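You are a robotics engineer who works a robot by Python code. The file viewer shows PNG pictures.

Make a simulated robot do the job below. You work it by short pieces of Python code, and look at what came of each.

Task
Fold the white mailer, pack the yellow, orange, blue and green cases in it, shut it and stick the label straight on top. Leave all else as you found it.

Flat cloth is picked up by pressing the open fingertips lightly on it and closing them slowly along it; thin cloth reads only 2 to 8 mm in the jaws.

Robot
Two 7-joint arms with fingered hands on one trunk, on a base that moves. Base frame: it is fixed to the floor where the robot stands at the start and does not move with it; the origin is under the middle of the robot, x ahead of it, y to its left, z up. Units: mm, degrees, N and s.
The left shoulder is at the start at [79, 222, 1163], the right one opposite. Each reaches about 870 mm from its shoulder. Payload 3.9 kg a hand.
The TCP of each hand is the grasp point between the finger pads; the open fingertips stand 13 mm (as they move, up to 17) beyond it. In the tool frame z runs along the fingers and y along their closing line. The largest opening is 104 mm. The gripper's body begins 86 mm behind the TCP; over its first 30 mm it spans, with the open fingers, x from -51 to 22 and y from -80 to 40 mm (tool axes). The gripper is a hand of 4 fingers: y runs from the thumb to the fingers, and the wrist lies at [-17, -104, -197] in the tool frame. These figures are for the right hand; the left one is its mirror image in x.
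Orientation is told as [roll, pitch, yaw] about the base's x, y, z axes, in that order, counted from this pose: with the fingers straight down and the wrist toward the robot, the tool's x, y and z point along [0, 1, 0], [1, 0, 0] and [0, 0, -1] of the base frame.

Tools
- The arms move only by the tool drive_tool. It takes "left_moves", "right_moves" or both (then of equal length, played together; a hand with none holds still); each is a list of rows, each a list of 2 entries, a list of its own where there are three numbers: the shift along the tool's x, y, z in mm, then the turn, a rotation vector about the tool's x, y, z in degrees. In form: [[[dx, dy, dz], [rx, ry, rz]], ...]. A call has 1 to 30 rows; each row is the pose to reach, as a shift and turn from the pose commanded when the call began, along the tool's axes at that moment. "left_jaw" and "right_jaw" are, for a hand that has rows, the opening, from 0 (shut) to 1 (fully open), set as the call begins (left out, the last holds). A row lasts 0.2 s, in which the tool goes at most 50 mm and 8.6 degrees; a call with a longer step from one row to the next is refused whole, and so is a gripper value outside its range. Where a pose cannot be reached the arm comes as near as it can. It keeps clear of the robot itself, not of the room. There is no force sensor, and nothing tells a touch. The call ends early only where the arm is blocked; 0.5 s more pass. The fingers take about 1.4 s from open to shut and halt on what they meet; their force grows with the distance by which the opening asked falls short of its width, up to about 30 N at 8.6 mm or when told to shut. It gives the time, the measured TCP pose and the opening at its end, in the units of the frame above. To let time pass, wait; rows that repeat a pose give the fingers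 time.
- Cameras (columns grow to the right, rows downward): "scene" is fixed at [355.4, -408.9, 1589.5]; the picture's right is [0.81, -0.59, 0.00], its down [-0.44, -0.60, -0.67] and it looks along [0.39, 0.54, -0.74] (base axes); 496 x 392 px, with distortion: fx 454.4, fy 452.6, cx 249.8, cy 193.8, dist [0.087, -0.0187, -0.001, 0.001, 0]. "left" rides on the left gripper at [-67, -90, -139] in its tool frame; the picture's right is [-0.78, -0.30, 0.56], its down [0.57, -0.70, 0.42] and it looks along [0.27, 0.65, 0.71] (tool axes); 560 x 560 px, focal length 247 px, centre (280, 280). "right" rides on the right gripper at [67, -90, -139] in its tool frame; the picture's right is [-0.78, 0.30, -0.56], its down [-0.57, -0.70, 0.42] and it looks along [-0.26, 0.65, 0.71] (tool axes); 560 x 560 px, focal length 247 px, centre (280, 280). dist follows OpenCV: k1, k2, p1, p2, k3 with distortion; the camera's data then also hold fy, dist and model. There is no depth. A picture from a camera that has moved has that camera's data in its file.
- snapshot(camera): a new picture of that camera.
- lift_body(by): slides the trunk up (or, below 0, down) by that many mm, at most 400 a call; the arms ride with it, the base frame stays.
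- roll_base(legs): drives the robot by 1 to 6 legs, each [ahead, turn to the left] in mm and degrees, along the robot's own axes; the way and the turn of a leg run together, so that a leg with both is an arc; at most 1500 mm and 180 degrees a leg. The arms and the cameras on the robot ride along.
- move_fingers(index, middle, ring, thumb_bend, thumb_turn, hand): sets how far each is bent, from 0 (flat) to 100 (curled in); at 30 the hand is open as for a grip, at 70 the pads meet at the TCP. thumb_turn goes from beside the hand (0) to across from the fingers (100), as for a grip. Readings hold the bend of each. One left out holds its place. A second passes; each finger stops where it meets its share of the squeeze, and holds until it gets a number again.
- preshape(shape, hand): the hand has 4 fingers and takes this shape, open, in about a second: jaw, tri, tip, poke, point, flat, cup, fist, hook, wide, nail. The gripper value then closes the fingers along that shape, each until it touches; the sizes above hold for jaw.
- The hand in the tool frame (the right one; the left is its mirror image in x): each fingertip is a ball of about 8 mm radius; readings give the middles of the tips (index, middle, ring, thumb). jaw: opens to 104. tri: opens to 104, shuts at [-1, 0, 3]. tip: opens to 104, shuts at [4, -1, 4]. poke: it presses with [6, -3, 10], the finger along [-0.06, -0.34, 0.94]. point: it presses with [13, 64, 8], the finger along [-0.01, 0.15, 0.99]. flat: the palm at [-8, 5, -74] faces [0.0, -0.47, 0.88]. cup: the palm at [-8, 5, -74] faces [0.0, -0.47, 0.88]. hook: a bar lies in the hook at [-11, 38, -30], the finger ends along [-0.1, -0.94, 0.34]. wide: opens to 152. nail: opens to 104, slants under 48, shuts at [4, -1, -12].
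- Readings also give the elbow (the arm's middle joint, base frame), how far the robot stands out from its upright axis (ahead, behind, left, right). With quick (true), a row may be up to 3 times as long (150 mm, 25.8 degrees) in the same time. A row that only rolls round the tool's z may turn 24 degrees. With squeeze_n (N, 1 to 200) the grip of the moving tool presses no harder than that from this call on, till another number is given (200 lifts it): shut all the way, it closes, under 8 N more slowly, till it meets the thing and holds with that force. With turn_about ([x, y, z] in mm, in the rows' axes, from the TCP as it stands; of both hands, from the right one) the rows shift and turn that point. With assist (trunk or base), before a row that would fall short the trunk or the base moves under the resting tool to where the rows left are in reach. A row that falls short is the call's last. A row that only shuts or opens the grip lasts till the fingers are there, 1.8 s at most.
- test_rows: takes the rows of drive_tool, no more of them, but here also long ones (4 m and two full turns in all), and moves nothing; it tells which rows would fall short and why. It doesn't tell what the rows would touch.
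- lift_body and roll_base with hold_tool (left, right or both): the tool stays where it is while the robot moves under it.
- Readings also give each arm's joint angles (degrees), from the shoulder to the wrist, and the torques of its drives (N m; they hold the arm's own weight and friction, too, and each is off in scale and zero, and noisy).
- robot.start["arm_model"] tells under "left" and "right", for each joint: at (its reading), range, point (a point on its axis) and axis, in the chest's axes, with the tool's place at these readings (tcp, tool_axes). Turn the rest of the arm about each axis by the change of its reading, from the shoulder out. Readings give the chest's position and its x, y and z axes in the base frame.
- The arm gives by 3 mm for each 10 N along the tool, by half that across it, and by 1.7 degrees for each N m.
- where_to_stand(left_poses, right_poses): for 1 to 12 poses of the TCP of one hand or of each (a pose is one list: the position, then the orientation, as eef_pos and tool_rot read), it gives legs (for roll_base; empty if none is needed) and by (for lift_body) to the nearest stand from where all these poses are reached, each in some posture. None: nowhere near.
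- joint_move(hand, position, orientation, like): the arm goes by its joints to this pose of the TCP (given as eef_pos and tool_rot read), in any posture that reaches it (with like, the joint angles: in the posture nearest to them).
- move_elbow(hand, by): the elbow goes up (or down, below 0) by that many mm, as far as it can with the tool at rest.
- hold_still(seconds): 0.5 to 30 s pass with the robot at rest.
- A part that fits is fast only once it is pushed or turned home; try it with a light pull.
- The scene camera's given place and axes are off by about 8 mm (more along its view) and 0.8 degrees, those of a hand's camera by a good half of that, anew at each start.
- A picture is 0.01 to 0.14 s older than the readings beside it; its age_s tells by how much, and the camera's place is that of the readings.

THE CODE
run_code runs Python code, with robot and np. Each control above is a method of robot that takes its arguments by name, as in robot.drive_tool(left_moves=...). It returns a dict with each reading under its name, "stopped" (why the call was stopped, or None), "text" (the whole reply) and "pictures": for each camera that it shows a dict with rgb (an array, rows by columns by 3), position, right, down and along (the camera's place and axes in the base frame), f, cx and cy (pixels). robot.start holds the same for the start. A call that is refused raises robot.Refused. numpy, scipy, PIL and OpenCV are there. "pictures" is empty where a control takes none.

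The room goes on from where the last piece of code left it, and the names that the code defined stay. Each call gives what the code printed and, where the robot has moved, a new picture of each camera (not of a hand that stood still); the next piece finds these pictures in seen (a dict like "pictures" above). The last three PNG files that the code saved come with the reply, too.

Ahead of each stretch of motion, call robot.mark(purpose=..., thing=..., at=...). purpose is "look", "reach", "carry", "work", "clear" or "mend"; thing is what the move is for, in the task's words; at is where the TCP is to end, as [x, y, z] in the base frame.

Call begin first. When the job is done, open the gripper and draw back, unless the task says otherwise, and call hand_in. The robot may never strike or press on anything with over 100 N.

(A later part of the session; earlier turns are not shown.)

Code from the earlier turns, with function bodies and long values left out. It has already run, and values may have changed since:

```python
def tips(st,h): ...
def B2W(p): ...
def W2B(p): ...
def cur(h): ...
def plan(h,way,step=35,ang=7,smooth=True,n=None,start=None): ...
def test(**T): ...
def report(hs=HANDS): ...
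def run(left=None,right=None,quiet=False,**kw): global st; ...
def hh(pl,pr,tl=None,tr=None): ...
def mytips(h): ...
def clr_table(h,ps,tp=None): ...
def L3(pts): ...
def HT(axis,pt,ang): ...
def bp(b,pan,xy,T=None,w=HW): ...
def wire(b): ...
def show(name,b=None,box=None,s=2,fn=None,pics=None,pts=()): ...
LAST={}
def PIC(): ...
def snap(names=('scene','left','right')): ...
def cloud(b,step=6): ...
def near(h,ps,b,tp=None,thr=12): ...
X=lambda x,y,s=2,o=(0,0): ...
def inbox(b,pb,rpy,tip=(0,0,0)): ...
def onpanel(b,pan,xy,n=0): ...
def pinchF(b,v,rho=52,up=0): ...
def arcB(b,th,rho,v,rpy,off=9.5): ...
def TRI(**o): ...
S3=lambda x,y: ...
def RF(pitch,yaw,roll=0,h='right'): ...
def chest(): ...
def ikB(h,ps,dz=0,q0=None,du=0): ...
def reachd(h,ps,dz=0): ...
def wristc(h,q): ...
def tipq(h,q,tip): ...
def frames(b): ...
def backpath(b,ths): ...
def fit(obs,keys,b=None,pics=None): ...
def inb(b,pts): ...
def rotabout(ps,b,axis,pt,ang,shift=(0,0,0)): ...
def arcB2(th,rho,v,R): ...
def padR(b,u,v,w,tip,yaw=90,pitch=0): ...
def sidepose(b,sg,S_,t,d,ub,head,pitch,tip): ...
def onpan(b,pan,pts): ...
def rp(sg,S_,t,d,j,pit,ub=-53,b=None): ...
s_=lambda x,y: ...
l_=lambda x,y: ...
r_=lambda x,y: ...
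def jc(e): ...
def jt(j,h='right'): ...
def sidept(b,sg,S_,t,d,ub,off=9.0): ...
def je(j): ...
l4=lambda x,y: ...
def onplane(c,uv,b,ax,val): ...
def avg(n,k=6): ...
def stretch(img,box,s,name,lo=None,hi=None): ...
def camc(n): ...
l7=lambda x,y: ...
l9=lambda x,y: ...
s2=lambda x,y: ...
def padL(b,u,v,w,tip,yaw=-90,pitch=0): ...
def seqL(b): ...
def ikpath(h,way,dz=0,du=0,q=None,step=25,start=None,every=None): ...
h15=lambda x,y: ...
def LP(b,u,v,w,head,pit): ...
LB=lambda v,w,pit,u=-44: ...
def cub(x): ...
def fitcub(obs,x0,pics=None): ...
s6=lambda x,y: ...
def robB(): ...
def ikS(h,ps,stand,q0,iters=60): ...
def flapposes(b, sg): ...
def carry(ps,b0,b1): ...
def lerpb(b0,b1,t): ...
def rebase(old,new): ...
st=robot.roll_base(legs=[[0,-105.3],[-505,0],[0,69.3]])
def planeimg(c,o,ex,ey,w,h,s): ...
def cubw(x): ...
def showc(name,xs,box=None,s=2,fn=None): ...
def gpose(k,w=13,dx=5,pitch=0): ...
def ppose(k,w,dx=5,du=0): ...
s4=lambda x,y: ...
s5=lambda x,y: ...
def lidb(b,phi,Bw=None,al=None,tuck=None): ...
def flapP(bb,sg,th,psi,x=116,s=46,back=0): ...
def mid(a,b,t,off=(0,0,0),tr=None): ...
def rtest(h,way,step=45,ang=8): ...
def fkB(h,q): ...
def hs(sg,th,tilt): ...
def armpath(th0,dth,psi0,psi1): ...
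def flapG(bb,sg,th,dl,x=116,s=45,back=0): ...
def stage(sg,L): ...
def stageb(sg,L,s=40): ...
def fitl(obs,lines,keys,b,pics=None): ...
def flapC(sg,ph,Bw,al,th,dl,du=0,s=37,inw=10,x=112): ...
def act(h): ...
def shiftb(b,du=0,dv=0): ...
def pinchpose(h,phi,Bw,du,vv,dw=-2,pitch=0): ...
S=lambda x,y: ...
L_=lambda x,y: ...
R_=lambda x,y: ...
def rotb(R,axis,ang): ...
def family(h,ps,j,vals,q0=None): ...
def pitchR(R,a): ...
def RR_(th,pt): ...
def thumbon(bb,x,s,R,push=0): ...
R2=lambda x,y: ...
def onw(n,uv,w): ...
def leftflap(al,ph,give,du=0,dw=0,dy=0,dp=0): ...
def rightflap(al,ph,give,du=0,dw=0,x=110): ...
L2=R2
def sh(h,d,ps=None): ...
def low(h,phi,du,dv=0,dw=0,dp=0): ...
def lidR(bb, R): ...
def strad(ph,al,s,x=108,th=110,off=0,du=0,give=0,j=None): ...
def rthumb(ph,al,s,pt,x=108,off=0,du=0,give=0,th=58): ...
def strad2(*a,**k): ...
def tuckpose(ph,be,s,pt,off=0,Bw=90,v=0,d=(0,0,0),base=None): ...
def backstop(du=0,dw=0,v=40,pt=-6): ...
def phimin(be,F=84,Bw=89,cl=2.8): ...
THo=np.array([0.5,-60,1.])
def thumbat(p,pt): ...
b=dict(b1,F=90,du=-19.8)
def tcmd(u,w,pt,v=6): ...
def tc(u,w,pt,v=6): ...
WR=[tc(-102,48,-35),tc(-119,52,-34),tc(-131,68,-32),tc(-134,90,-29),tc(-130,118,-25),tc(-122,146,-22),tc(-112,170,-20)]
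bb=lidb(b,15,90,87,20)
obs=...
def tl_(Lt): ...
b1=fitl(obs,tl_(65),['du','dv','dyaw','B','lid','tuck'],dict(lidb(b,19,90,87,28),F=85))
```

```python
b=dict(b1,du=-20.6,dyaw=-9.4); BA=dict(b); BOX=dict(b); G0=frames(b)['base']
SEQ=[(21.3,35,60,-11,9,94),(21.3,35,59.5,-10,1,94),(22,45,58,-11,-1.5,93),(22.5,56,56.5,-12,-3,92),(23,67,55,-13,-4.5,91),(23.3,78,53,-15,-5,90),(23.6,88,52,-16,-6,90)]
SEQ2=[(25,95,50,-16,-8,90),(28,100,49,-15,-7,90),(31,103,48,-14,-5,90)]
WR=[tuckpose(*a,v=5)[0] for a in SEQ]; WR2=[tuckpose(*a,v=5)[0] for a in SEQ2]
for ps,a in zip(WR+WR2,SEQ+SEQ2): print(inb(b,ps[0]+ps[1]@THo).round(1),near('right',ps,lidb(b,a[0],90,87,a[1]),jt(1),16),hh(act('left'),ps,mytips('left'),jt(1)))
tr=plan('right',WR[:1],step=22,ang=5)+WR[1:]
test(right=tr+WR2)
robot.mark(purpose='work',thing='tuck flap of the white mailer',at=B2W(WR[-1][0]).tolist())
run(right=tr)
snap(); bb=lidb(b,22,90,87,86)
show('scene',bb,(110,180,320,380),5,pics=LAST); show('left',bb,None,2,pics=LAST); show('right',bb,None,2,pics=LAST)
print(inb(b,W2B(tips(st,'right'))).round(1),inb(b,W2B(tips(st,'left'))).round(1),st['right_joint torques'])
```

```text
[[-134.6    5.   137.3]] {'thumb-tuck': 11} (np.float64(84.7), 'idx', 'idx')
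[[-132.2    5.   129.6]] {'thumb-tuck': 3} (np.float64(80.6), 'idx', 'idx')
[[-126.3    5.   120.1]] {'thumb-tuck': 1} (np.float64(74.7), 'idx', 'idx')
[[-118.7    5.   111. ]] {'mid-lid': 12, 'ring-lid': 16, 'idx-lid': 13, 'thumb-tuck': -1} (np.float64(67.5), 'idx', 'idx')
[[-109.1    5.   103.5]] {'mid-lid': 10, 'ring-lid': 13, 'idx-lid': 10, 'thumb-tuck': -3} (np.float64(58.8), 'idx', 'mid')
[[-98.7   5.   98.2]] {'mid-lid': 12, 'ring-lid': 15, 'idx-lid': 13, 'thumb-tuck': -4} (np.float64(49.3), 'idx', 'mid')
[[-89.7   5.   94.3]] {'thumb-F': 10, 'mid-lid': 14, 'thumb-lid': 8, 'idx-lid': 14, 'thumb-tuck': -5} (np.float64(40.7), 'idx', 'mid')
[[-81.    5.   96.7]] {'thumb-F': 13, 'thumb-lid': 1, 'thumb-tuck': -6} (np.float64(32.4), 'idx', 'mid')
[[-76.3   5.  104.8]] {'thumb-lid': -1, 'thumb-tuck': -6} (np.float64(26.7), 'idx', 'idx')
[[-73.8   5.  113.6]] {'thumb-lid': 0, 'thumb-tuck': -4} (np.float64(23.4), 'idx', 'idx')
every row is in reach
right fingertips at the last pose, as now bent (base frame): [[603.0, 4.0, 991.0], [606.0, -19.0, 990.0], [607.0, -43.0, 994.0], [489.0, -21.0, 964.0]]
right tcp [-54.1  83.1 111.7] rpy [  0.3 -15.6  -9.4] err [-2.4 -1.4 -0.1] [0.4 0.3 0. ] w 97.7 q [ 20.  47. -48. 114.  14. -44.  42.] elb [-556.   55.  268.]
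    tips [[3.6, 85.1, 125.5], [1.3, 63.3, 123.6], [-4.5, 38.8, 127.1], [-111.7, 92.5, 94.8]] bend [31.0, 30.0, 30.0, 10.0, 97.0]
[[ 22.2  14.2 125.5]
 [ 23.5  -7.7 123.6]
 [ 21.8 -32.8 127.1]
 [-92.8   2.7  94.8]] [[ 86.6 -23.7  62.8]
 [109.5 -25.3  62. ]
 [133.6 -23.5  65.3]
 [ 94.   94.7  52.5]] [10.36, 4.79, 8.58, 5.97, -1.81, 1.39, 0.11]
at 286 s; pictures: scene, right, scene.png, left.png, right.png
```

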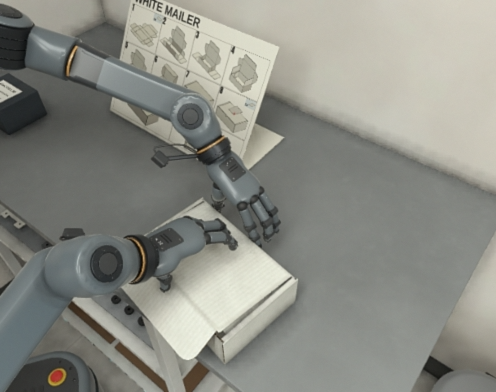

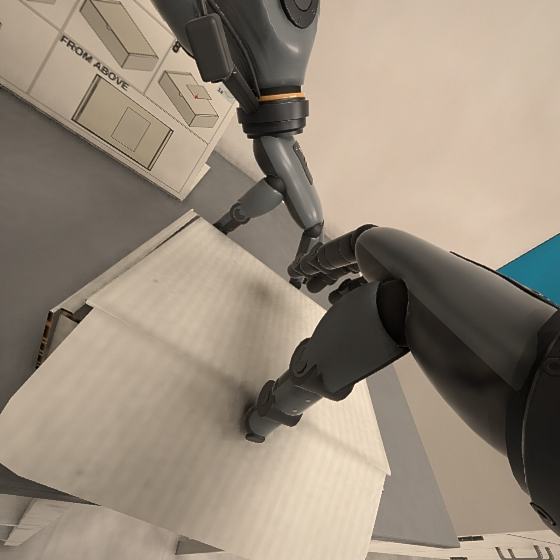

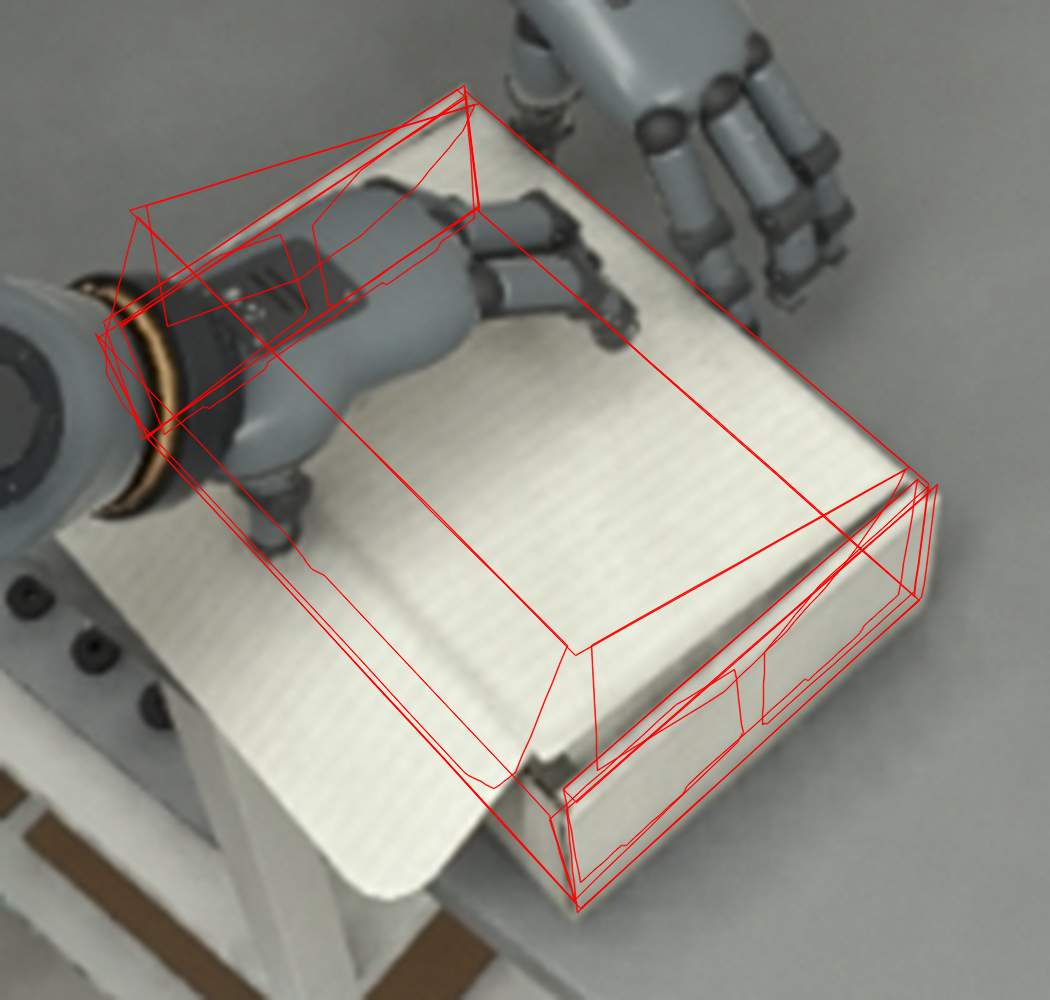

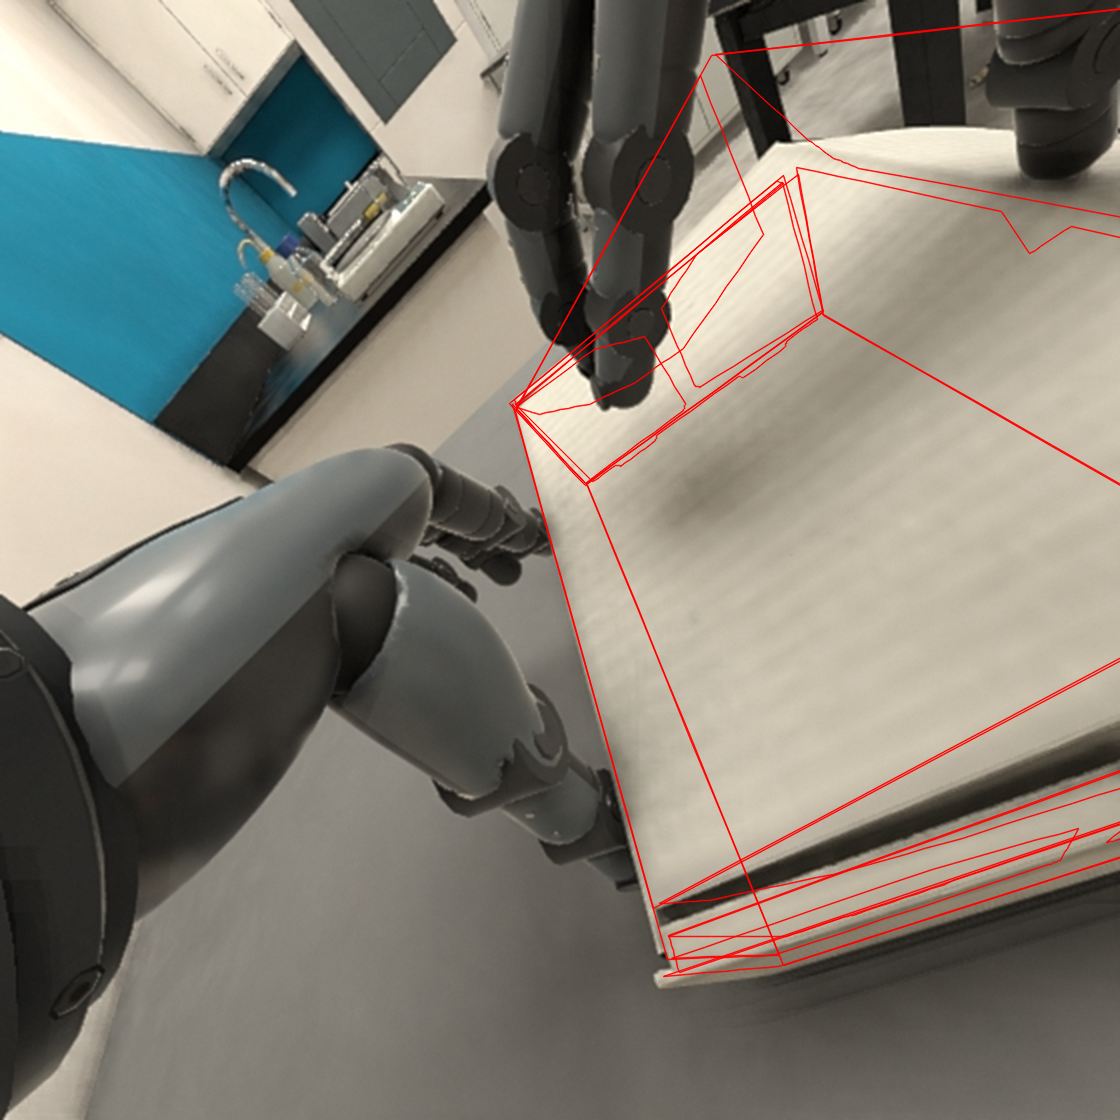

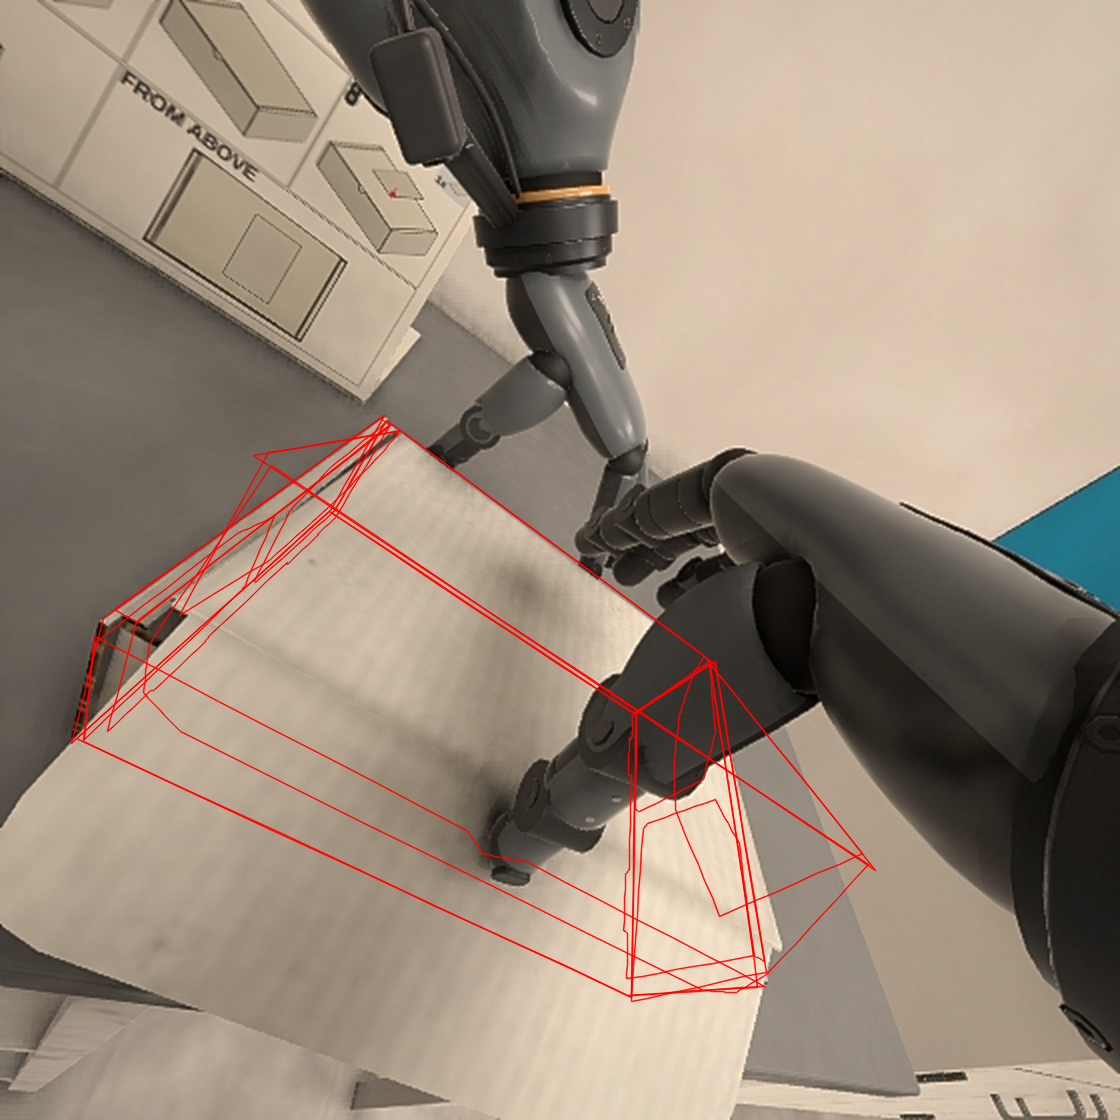

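```python
WR=[tc(-100,112,-17,4),tc(-122,140,-21,4),tc(-148,134,-26,4),tc(-156,116,-29,4),tc(-154,104,-30,4)]
tr=plan('right',WR,step=20,ang=5)
bb=lidb(b,21,92,87,36)
print([near('right',ps,bb,jt(1),12) for ps in tr])
test(right=tr)
robot.mark(purpose='mend',thing='tuck flap of the white mailer',at=B2W(WR[-1][0]).tolist())
run(right=tr)
snap()
show('scene',bb,(90,180,320,380),5,pics=LAST); show('left',bb,None,2,pics=LAST); show('right',bb,None,2,pics=LAST)
print(inb(b,W2B(tips(st,'right'))).round(1),inb(b,W2B(tips(st,'left'))).round(1),st['right_joint torques'])
```

```text
[{'thumb-lid': 10, 'thumb-tuck': -9}, {'thumb-tuck': -8}, {'thumb-tuck': -2}, {'thumb-tuck': 11}, {}, {}, {'thumb-tuck': 10}, {'thumb-tuck': 9}]
every row is in reach
right fingertips at the last pose, as now bent (base frame): [[511.0, -8.0, 1013.0], [514.0, -30.0, 1012.0], [515.0, -54.0, 1015.0], [408.0, -32.0, 954.0]]
right tcp [-122.5   94.9  134. ] rpy [  0.1 -29.9  -9.5] err [-1.3 -0.  -0.9] [ 0.1  0.1 -0.1] w 93.9 q [ -6.  49. -36. 125.  -8. -27.  46.] elb [-659.  114.  256.]
    tips [[-69.9, 97.7, 161.3], [-71.8, 75.8, 159.8], [-78.5, 51.5, 162.9], [-173.0, 104.1, 103.0]] bend [31.0, 30.0, 30.0, 36.0, 97.0]
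[[ -52.4   14.6  161.3]
 [ -50.7   -7.3  159.8]
 [ -53.3  -32.4  162.9]
 [-155.2    4.1  103. ]] [[ 85.7 -27.   64.2]
 [109.  -25.6  61.9]
 [133.  -23.9  65.2]
 [ 93.7  94.5  52.4]] [6.08, 5.31, 6.16, 7.58, -1.25, 0.91, 0.15]
at 288 s; pictures: scene, right, scene.png, left.png, right.png
```

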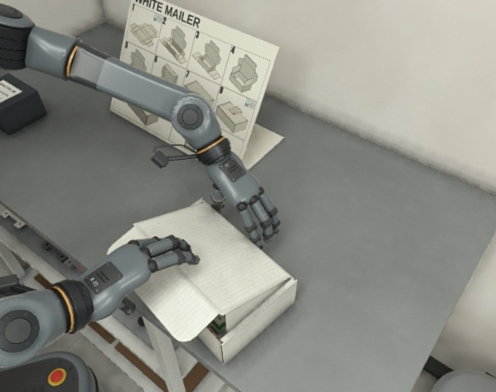

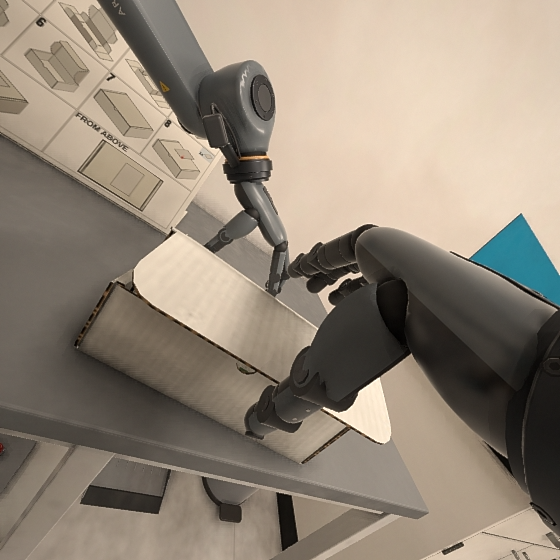

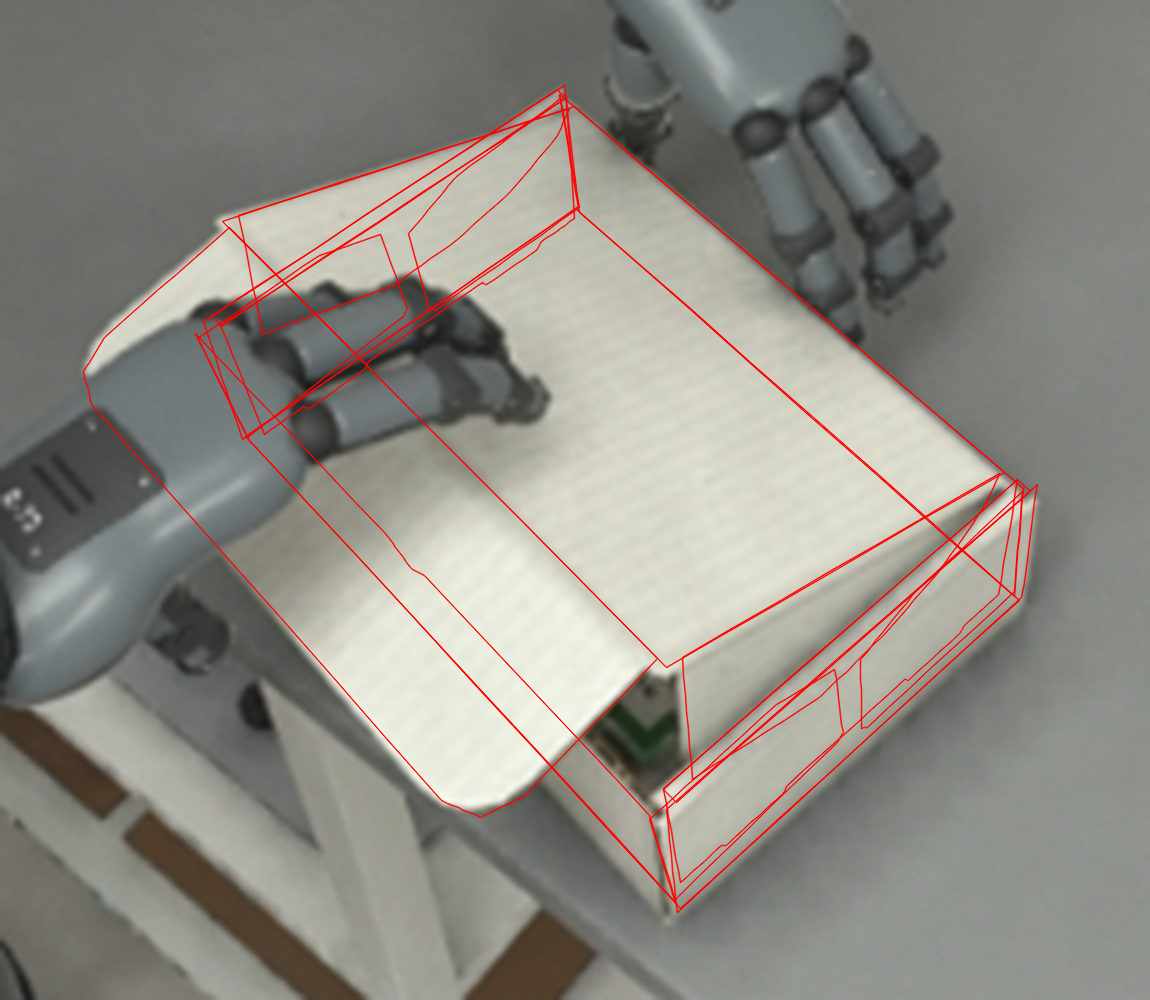

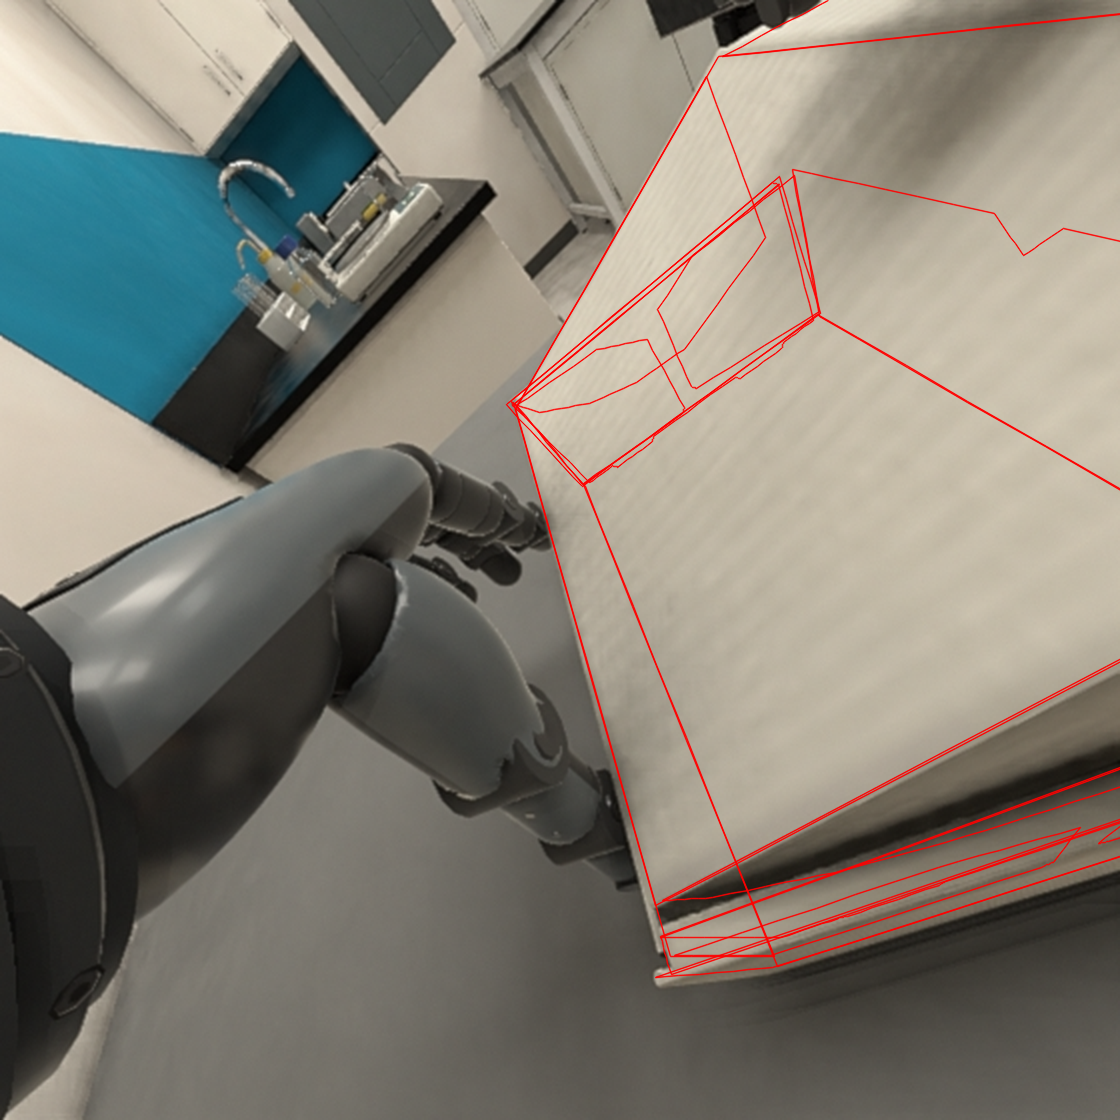

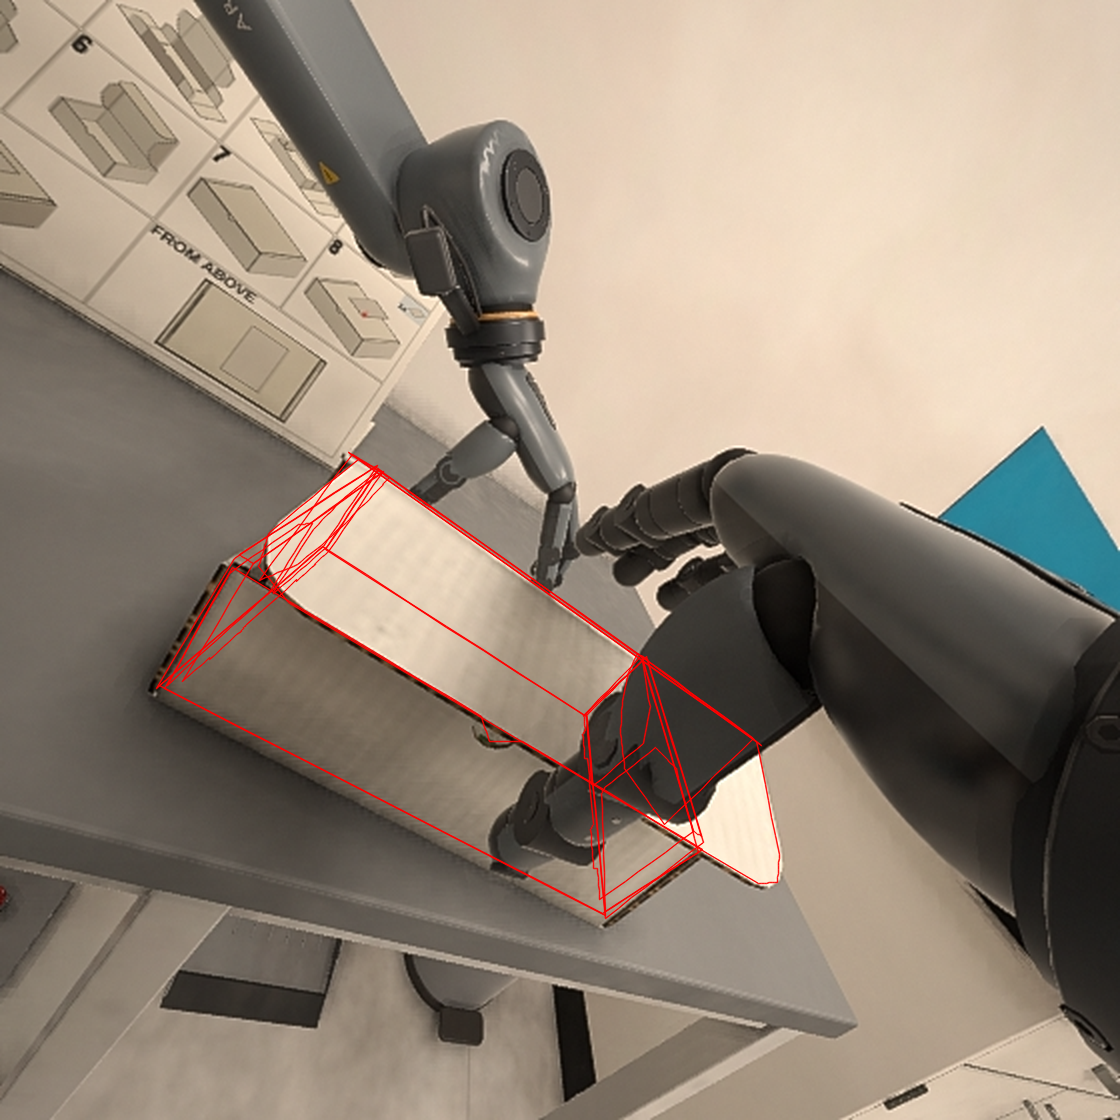

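```python
WR=[tc(-145,104,-30,4),tc(-137,104,-30,4),tc(-128,103,-30,4),tc(-118,101,-30,4),tc(-108,99,-30,4),tc(-99,97.5,-30,4)]
robot.mark(purpose='work',thing='tuck flap of the white mailer',at=B2W(WR[-1][0]).tolist())
run(right=WR)
snap(); bb=lidb(b,30,90,87,79)
show('scene',bb,(90,180,320,380),5,pics=LAST); show('left',bb,None,2,pics=LAST); show('right',bb,None,2,pics=LAST)
print(inb(b,W2B(tips(st,'right'))).round(1),inb(b,W2B(tips(st,'left'))).round(1),st['right_joint torques'])
```

```text
right tcp [-67.9  87.5 126.8] rpy [  0.2 -29.5  -9.5] err [-1.   1.6 -1.6] [ 0.3  0.5 -0. ] w 94.6 q [  5.  44. -40. 116.  -5. -30.  45.] elb [-602.   96.  239.]
    tips [[-15.1, 90.3, 153.8], [-17.0, 68.5, 152.3], [-23.7, 44.1, 155.3], [-119.2, 96.9, 96.0]] bend [31.0, 30.0, 30.0, 36.0, 98.0]
[[   2.9   16.3  153.8]
 [   4.6   -5.6  152.3]
 [   2.   -30.7  155.3]
 [-100.8    5.7   96. ]] [[ 90.3 -25.4  63.7]
 [112.3 -24.9  62.7]
 [136.3 -23.   66. ]
 [ 95.6  93.1  53.3]] [8.59, 3.08, 7.38, 7.03, -1.6, 1.65, 0.15]
at 290 s; pictures: scene, right, left, scene.png, left.png, right.png
```

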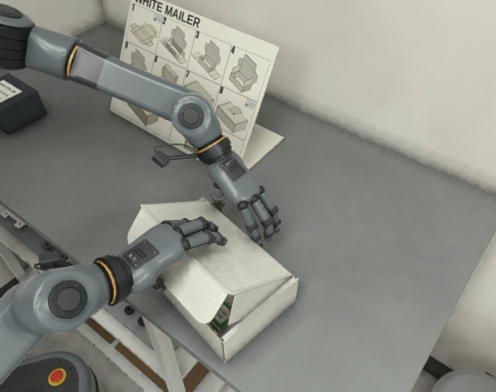

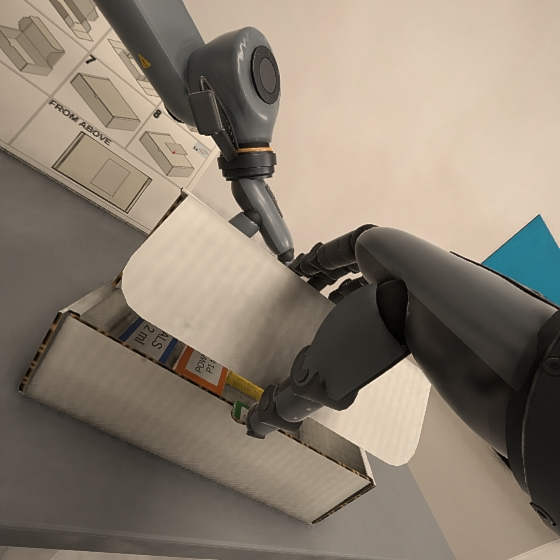

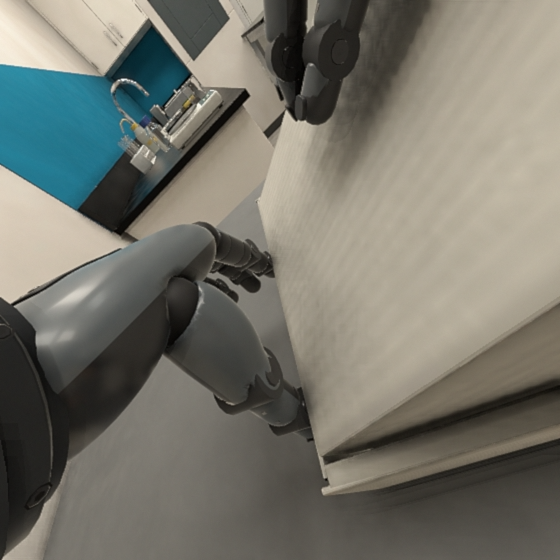

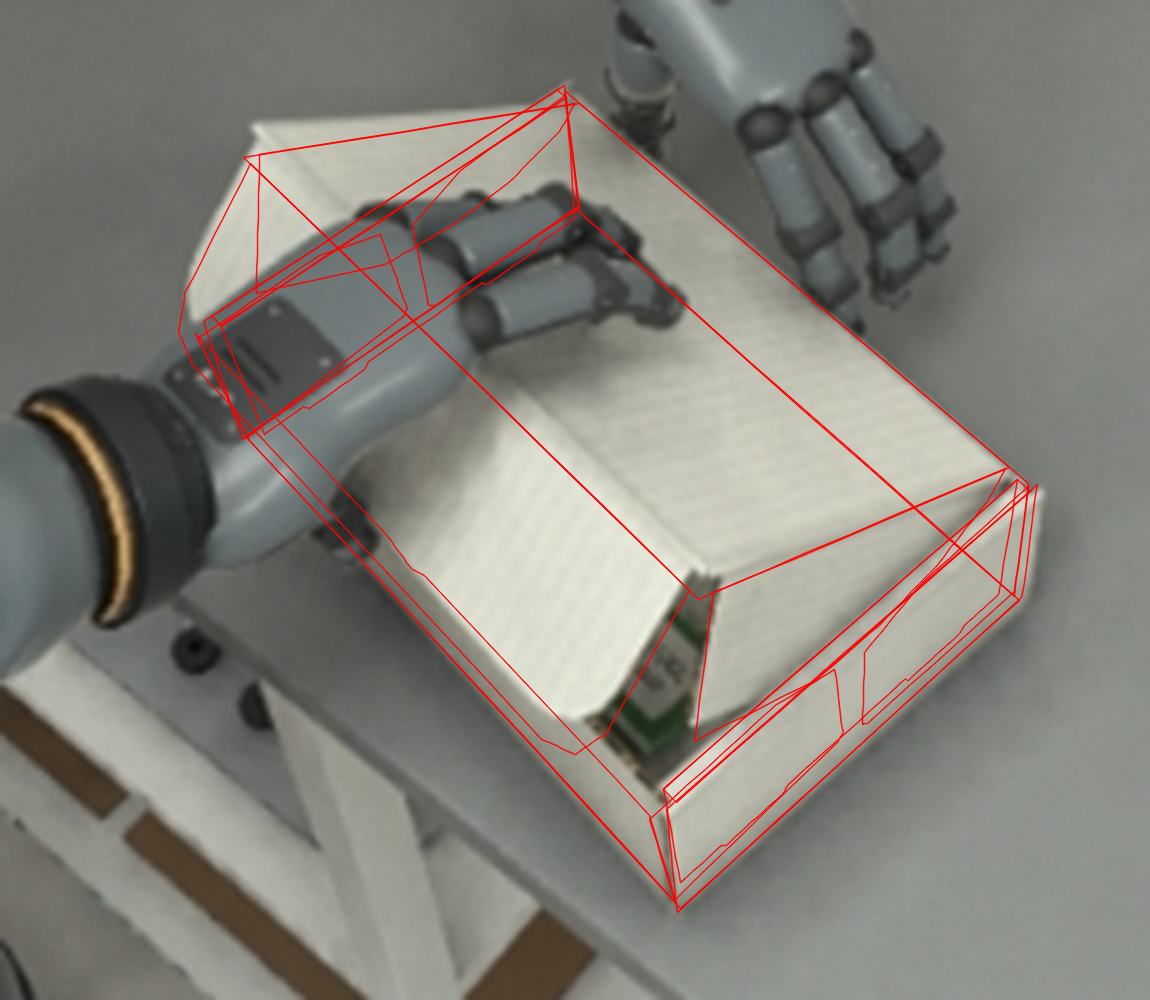

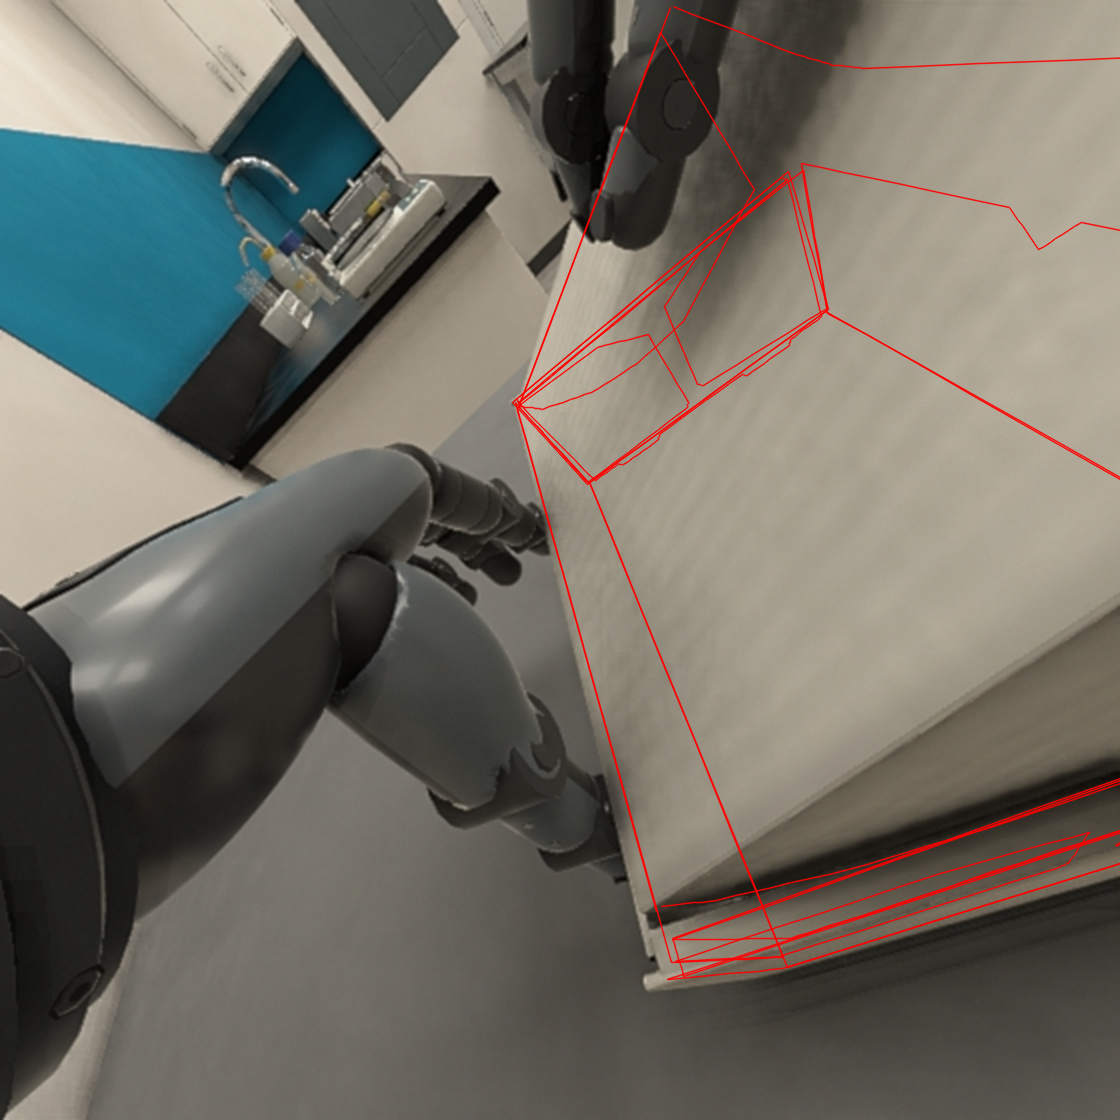

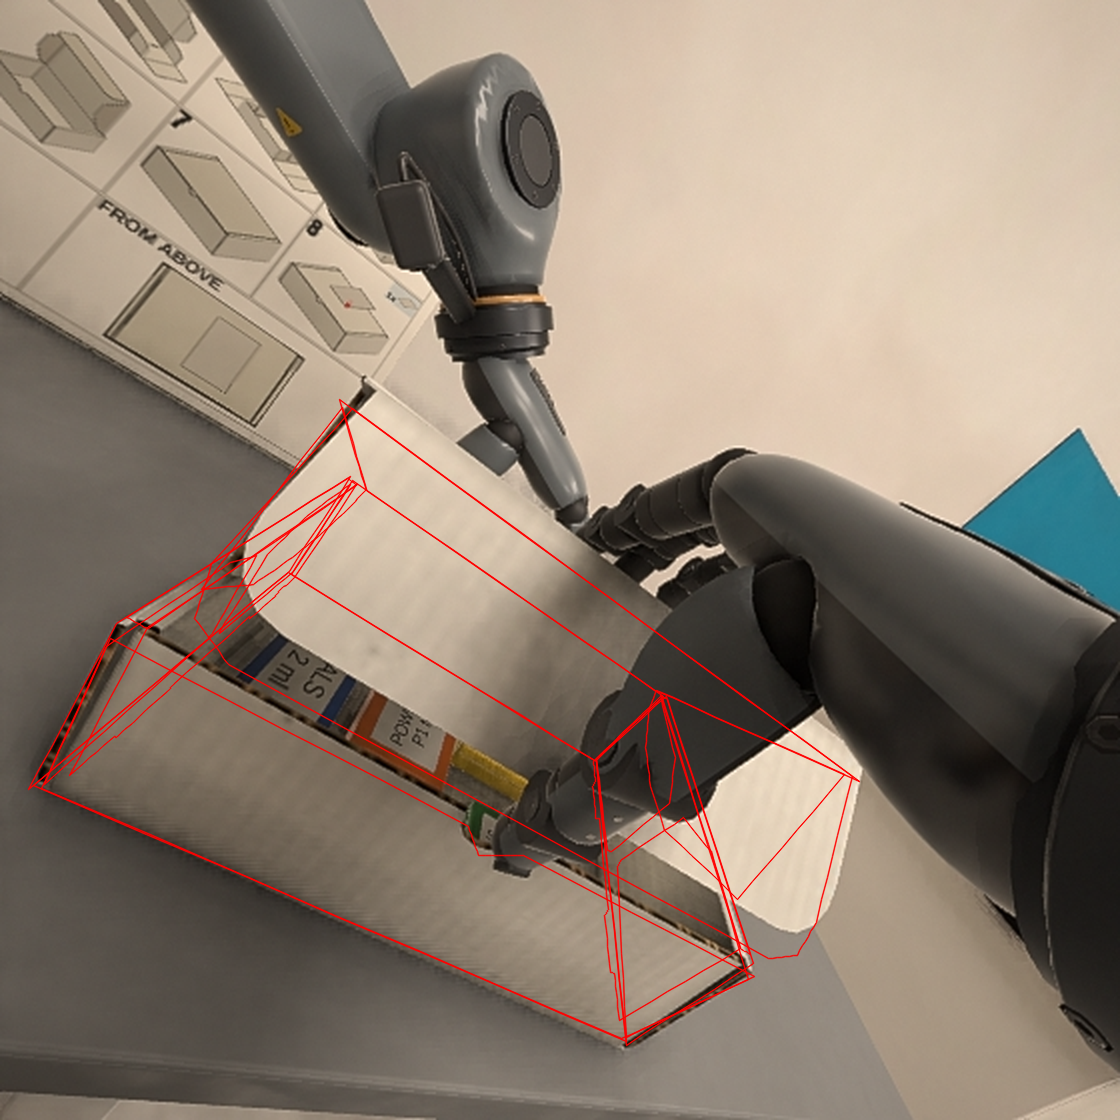

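```python
S5=lambda x,y:(90+x/5-.4,180+y/5-.4)
obs=[('scene','lid',(315,-114),S5(703,572)),('scene','lid',(315,114),S5(252,124)),('scene','SR',(82.5,-201),S5(1043,487)),('scene','SR',(-82.5,-125.2),S5(680,912)),('scene','SL',(82.5,201),S5(570,82)),('scene','dR',(286,-180),S5(690,725)),
('left','SL',(82.5,201),L2(646,983)),('left','lid',(156.5,-114),L2(517,402)),('right','SL',(-82.5,201),R2(116,622)),('right','lid',(315,114),R2(366,378)),('right','SL',(-82.5,125.2),R2(35,780)),('right','SR',(-82.5,-125.2),R2(626,1048)),('right','SR',(-82.5,-201),R2(752,965))]
lines=[('right','tuck',(383,90),(383,-90),R2(330,665)),('right','tuck',(383,90),(383,-90),R2(720,893)),('scene','tuck',(383,90),(383,-90),S5(480,640)),('scene','tuck',(315,-110),(368,-110),S5(625,675)),('right','tuck',(315,110),(368,110),R2(275,500)),('right','tuck',(315,-110),(368,-110),R2(840,850))]
b1=fitl(obs,lines,['du','dv','dyaw','B','lid','tuck'],lidb(b,34,90,87,84))
b1=fitl(obs+[('right','F',(-157,122.7),R2(128,628)),('right','F',(-157,-122.7),R2(745,962))],lines+[('right','F',(-157,100),(-157,20),R2(350,742))],['F'],b1)
print('tip',inb(b1,bp(b1,'tuck',(383,0))),'crease',inb(b1,bp(b1,'tuck',(315,0))),'wall',inb(b1,bp(b1,'F',(-157,50))),inb(b1,W2B(tips(st,'right'))).round(1))
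print(near('right',act('right'),b1,mytips('right'),16))
show('right',b1,(0,170,460,540),2.6,pics=LAST)
```

```text
{'du': -19.7, 'dv': 73.8, 'dyaw': -10.1, 'B': 90.7, 'lid': 56.2, 'tuck': 81.8} phi 33.0 res [1.6 1.9 0.7 1.1 0.4 1.  6.9 2.1 4.2 3.1 0.7 1.1 0.6 0.8 0.1 0.2 1.4 3.2 0.3]
{'F': 88.3} phi 33.0 res [1.6 1.9 0.7 1.1 0.4 1.  6.9 2.1 4.2 3.1 0.7 1.1 0.6 2.9 2.5 0.8 0.1 0.2 1.4 3.2 0.3 0.7]
tip [[-97.5  -0.  111.4]] crease [[-52.7   0.  162.6]] wall [[-83.1  50.   76.8]] [[   1.6   17.1  153.8]
 [   3.6   -4.8  152.3]
 [   1.3  -29.9  155.3]
 [-102.     5.3   96. ]]
{'mid-lid': 13, 'ring-lid': 15, 'idx-lid': 13, 'thumb-tuck': -6}
at 290 s; pictures: right.png
```

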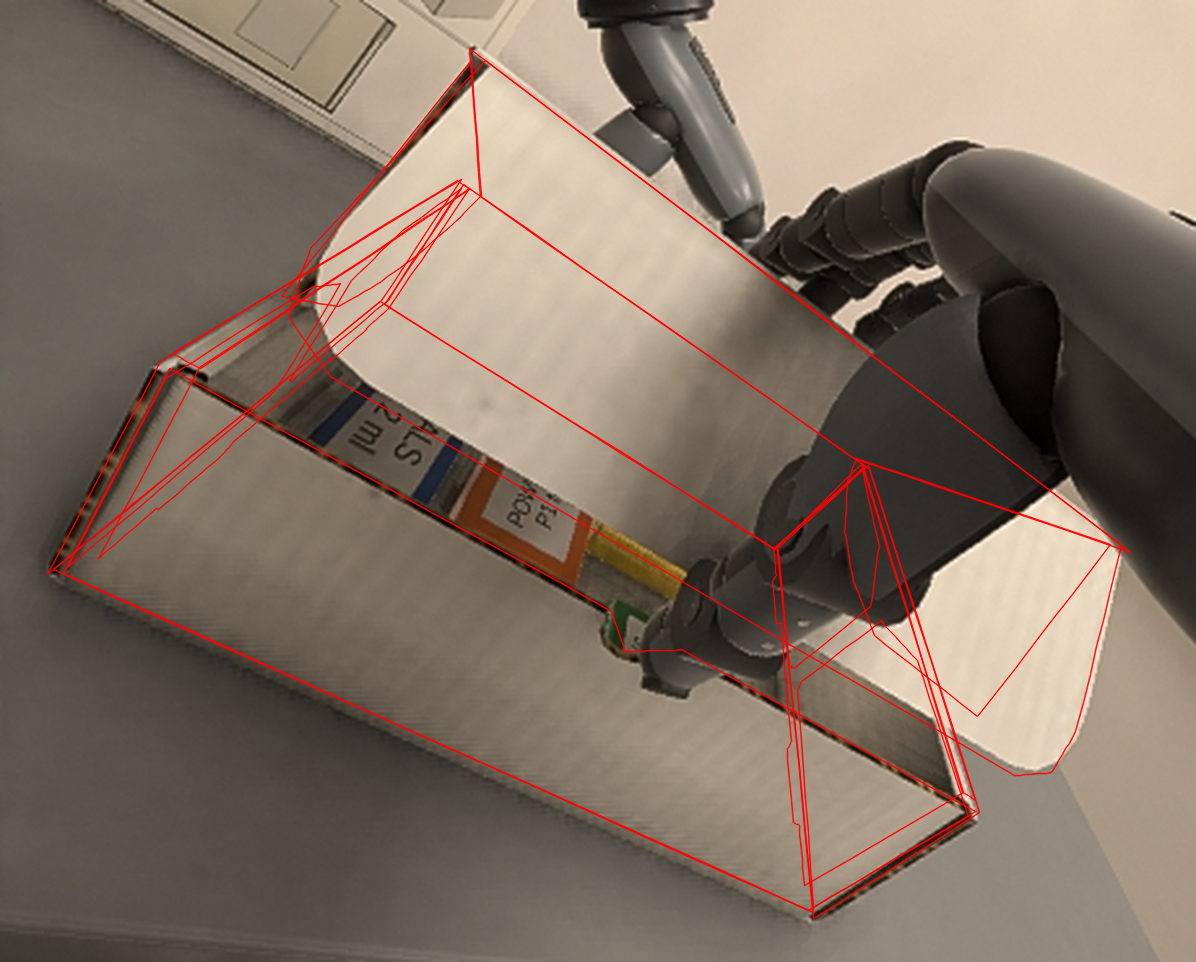

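```python
b=dict(b1); BA=dict(b); BOX=dict(b); G0=frames(b)['base']
print(inb(b,cur('right')[0]+cur('right')[1]@THo))
WR=[tc(-94,96,-30,4),tc(-87,94.5,-30,4),tc(-81,93.5,-30,4),tc(-76,93,-30,4)]
bb=lidb(b,34,90,87,104)
print(near('right',WR[-1],bb,jt(1),16),hh(act('left'),WR[-1],mytips('left'),jt(1)))
robot.mark(purpose='work',thing='tuck flap of the white mailer',at=B2W(WR[-1][0]).tolist())
run(right=WR)
snap()
show('scene',bb,(90,180,320,380),5,pics=LAST); show('left',bb,None,2,pics=LAST); show('right',bb,None,2,pics=LAST)
print(inb(b,W2B(tips(st,'right'))).round(1),inb(b,W2B(tips(st,'left'))).round(1),st['right_joint torques'])
```

```text
[[-100.1    3.6   97.5]]
{'thumb-F': 10, 'thumb-tuck': -6} (np.float64(39.6), 'idx', 'idx')
right tcp [-42.2  80.9 122.2] rpy [  0.3 -29.9 -10.1] err [ 1.1 -0.7 -1.7] [0.3 0.1 0.1] w 90.6 q [  9.  40. -41. 111.  -5. -29.  45.] elb [-582.  100.  231.]
    tips [[10.5, 83.1, 149.5], [8.4, 61.3, 148.0], [1.5, 37.0, 151.0], [-89.7, 90.5, 93.0]] bend [31.0, 30.0, 30.0, 40.0, 98.0]
[[ 28.1  14.5 149.5]
 [ 29.8  -7.4 148. ]
 [ 27.3 -32.5 151. ]
 [-71.8   4.2  93. ]] [[ 88.9 -16.3  63. ]
 [112.  -23.   64.8]
 [136.  -20.8  68. ]
 [ 91.6  93.7  55.6]] [9.33, 3.2, 7.65, 6.82, -1.7, 1.4, 0.1]
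at 291 s; pictures: scene, right, scene.png, left.png, right.png
```

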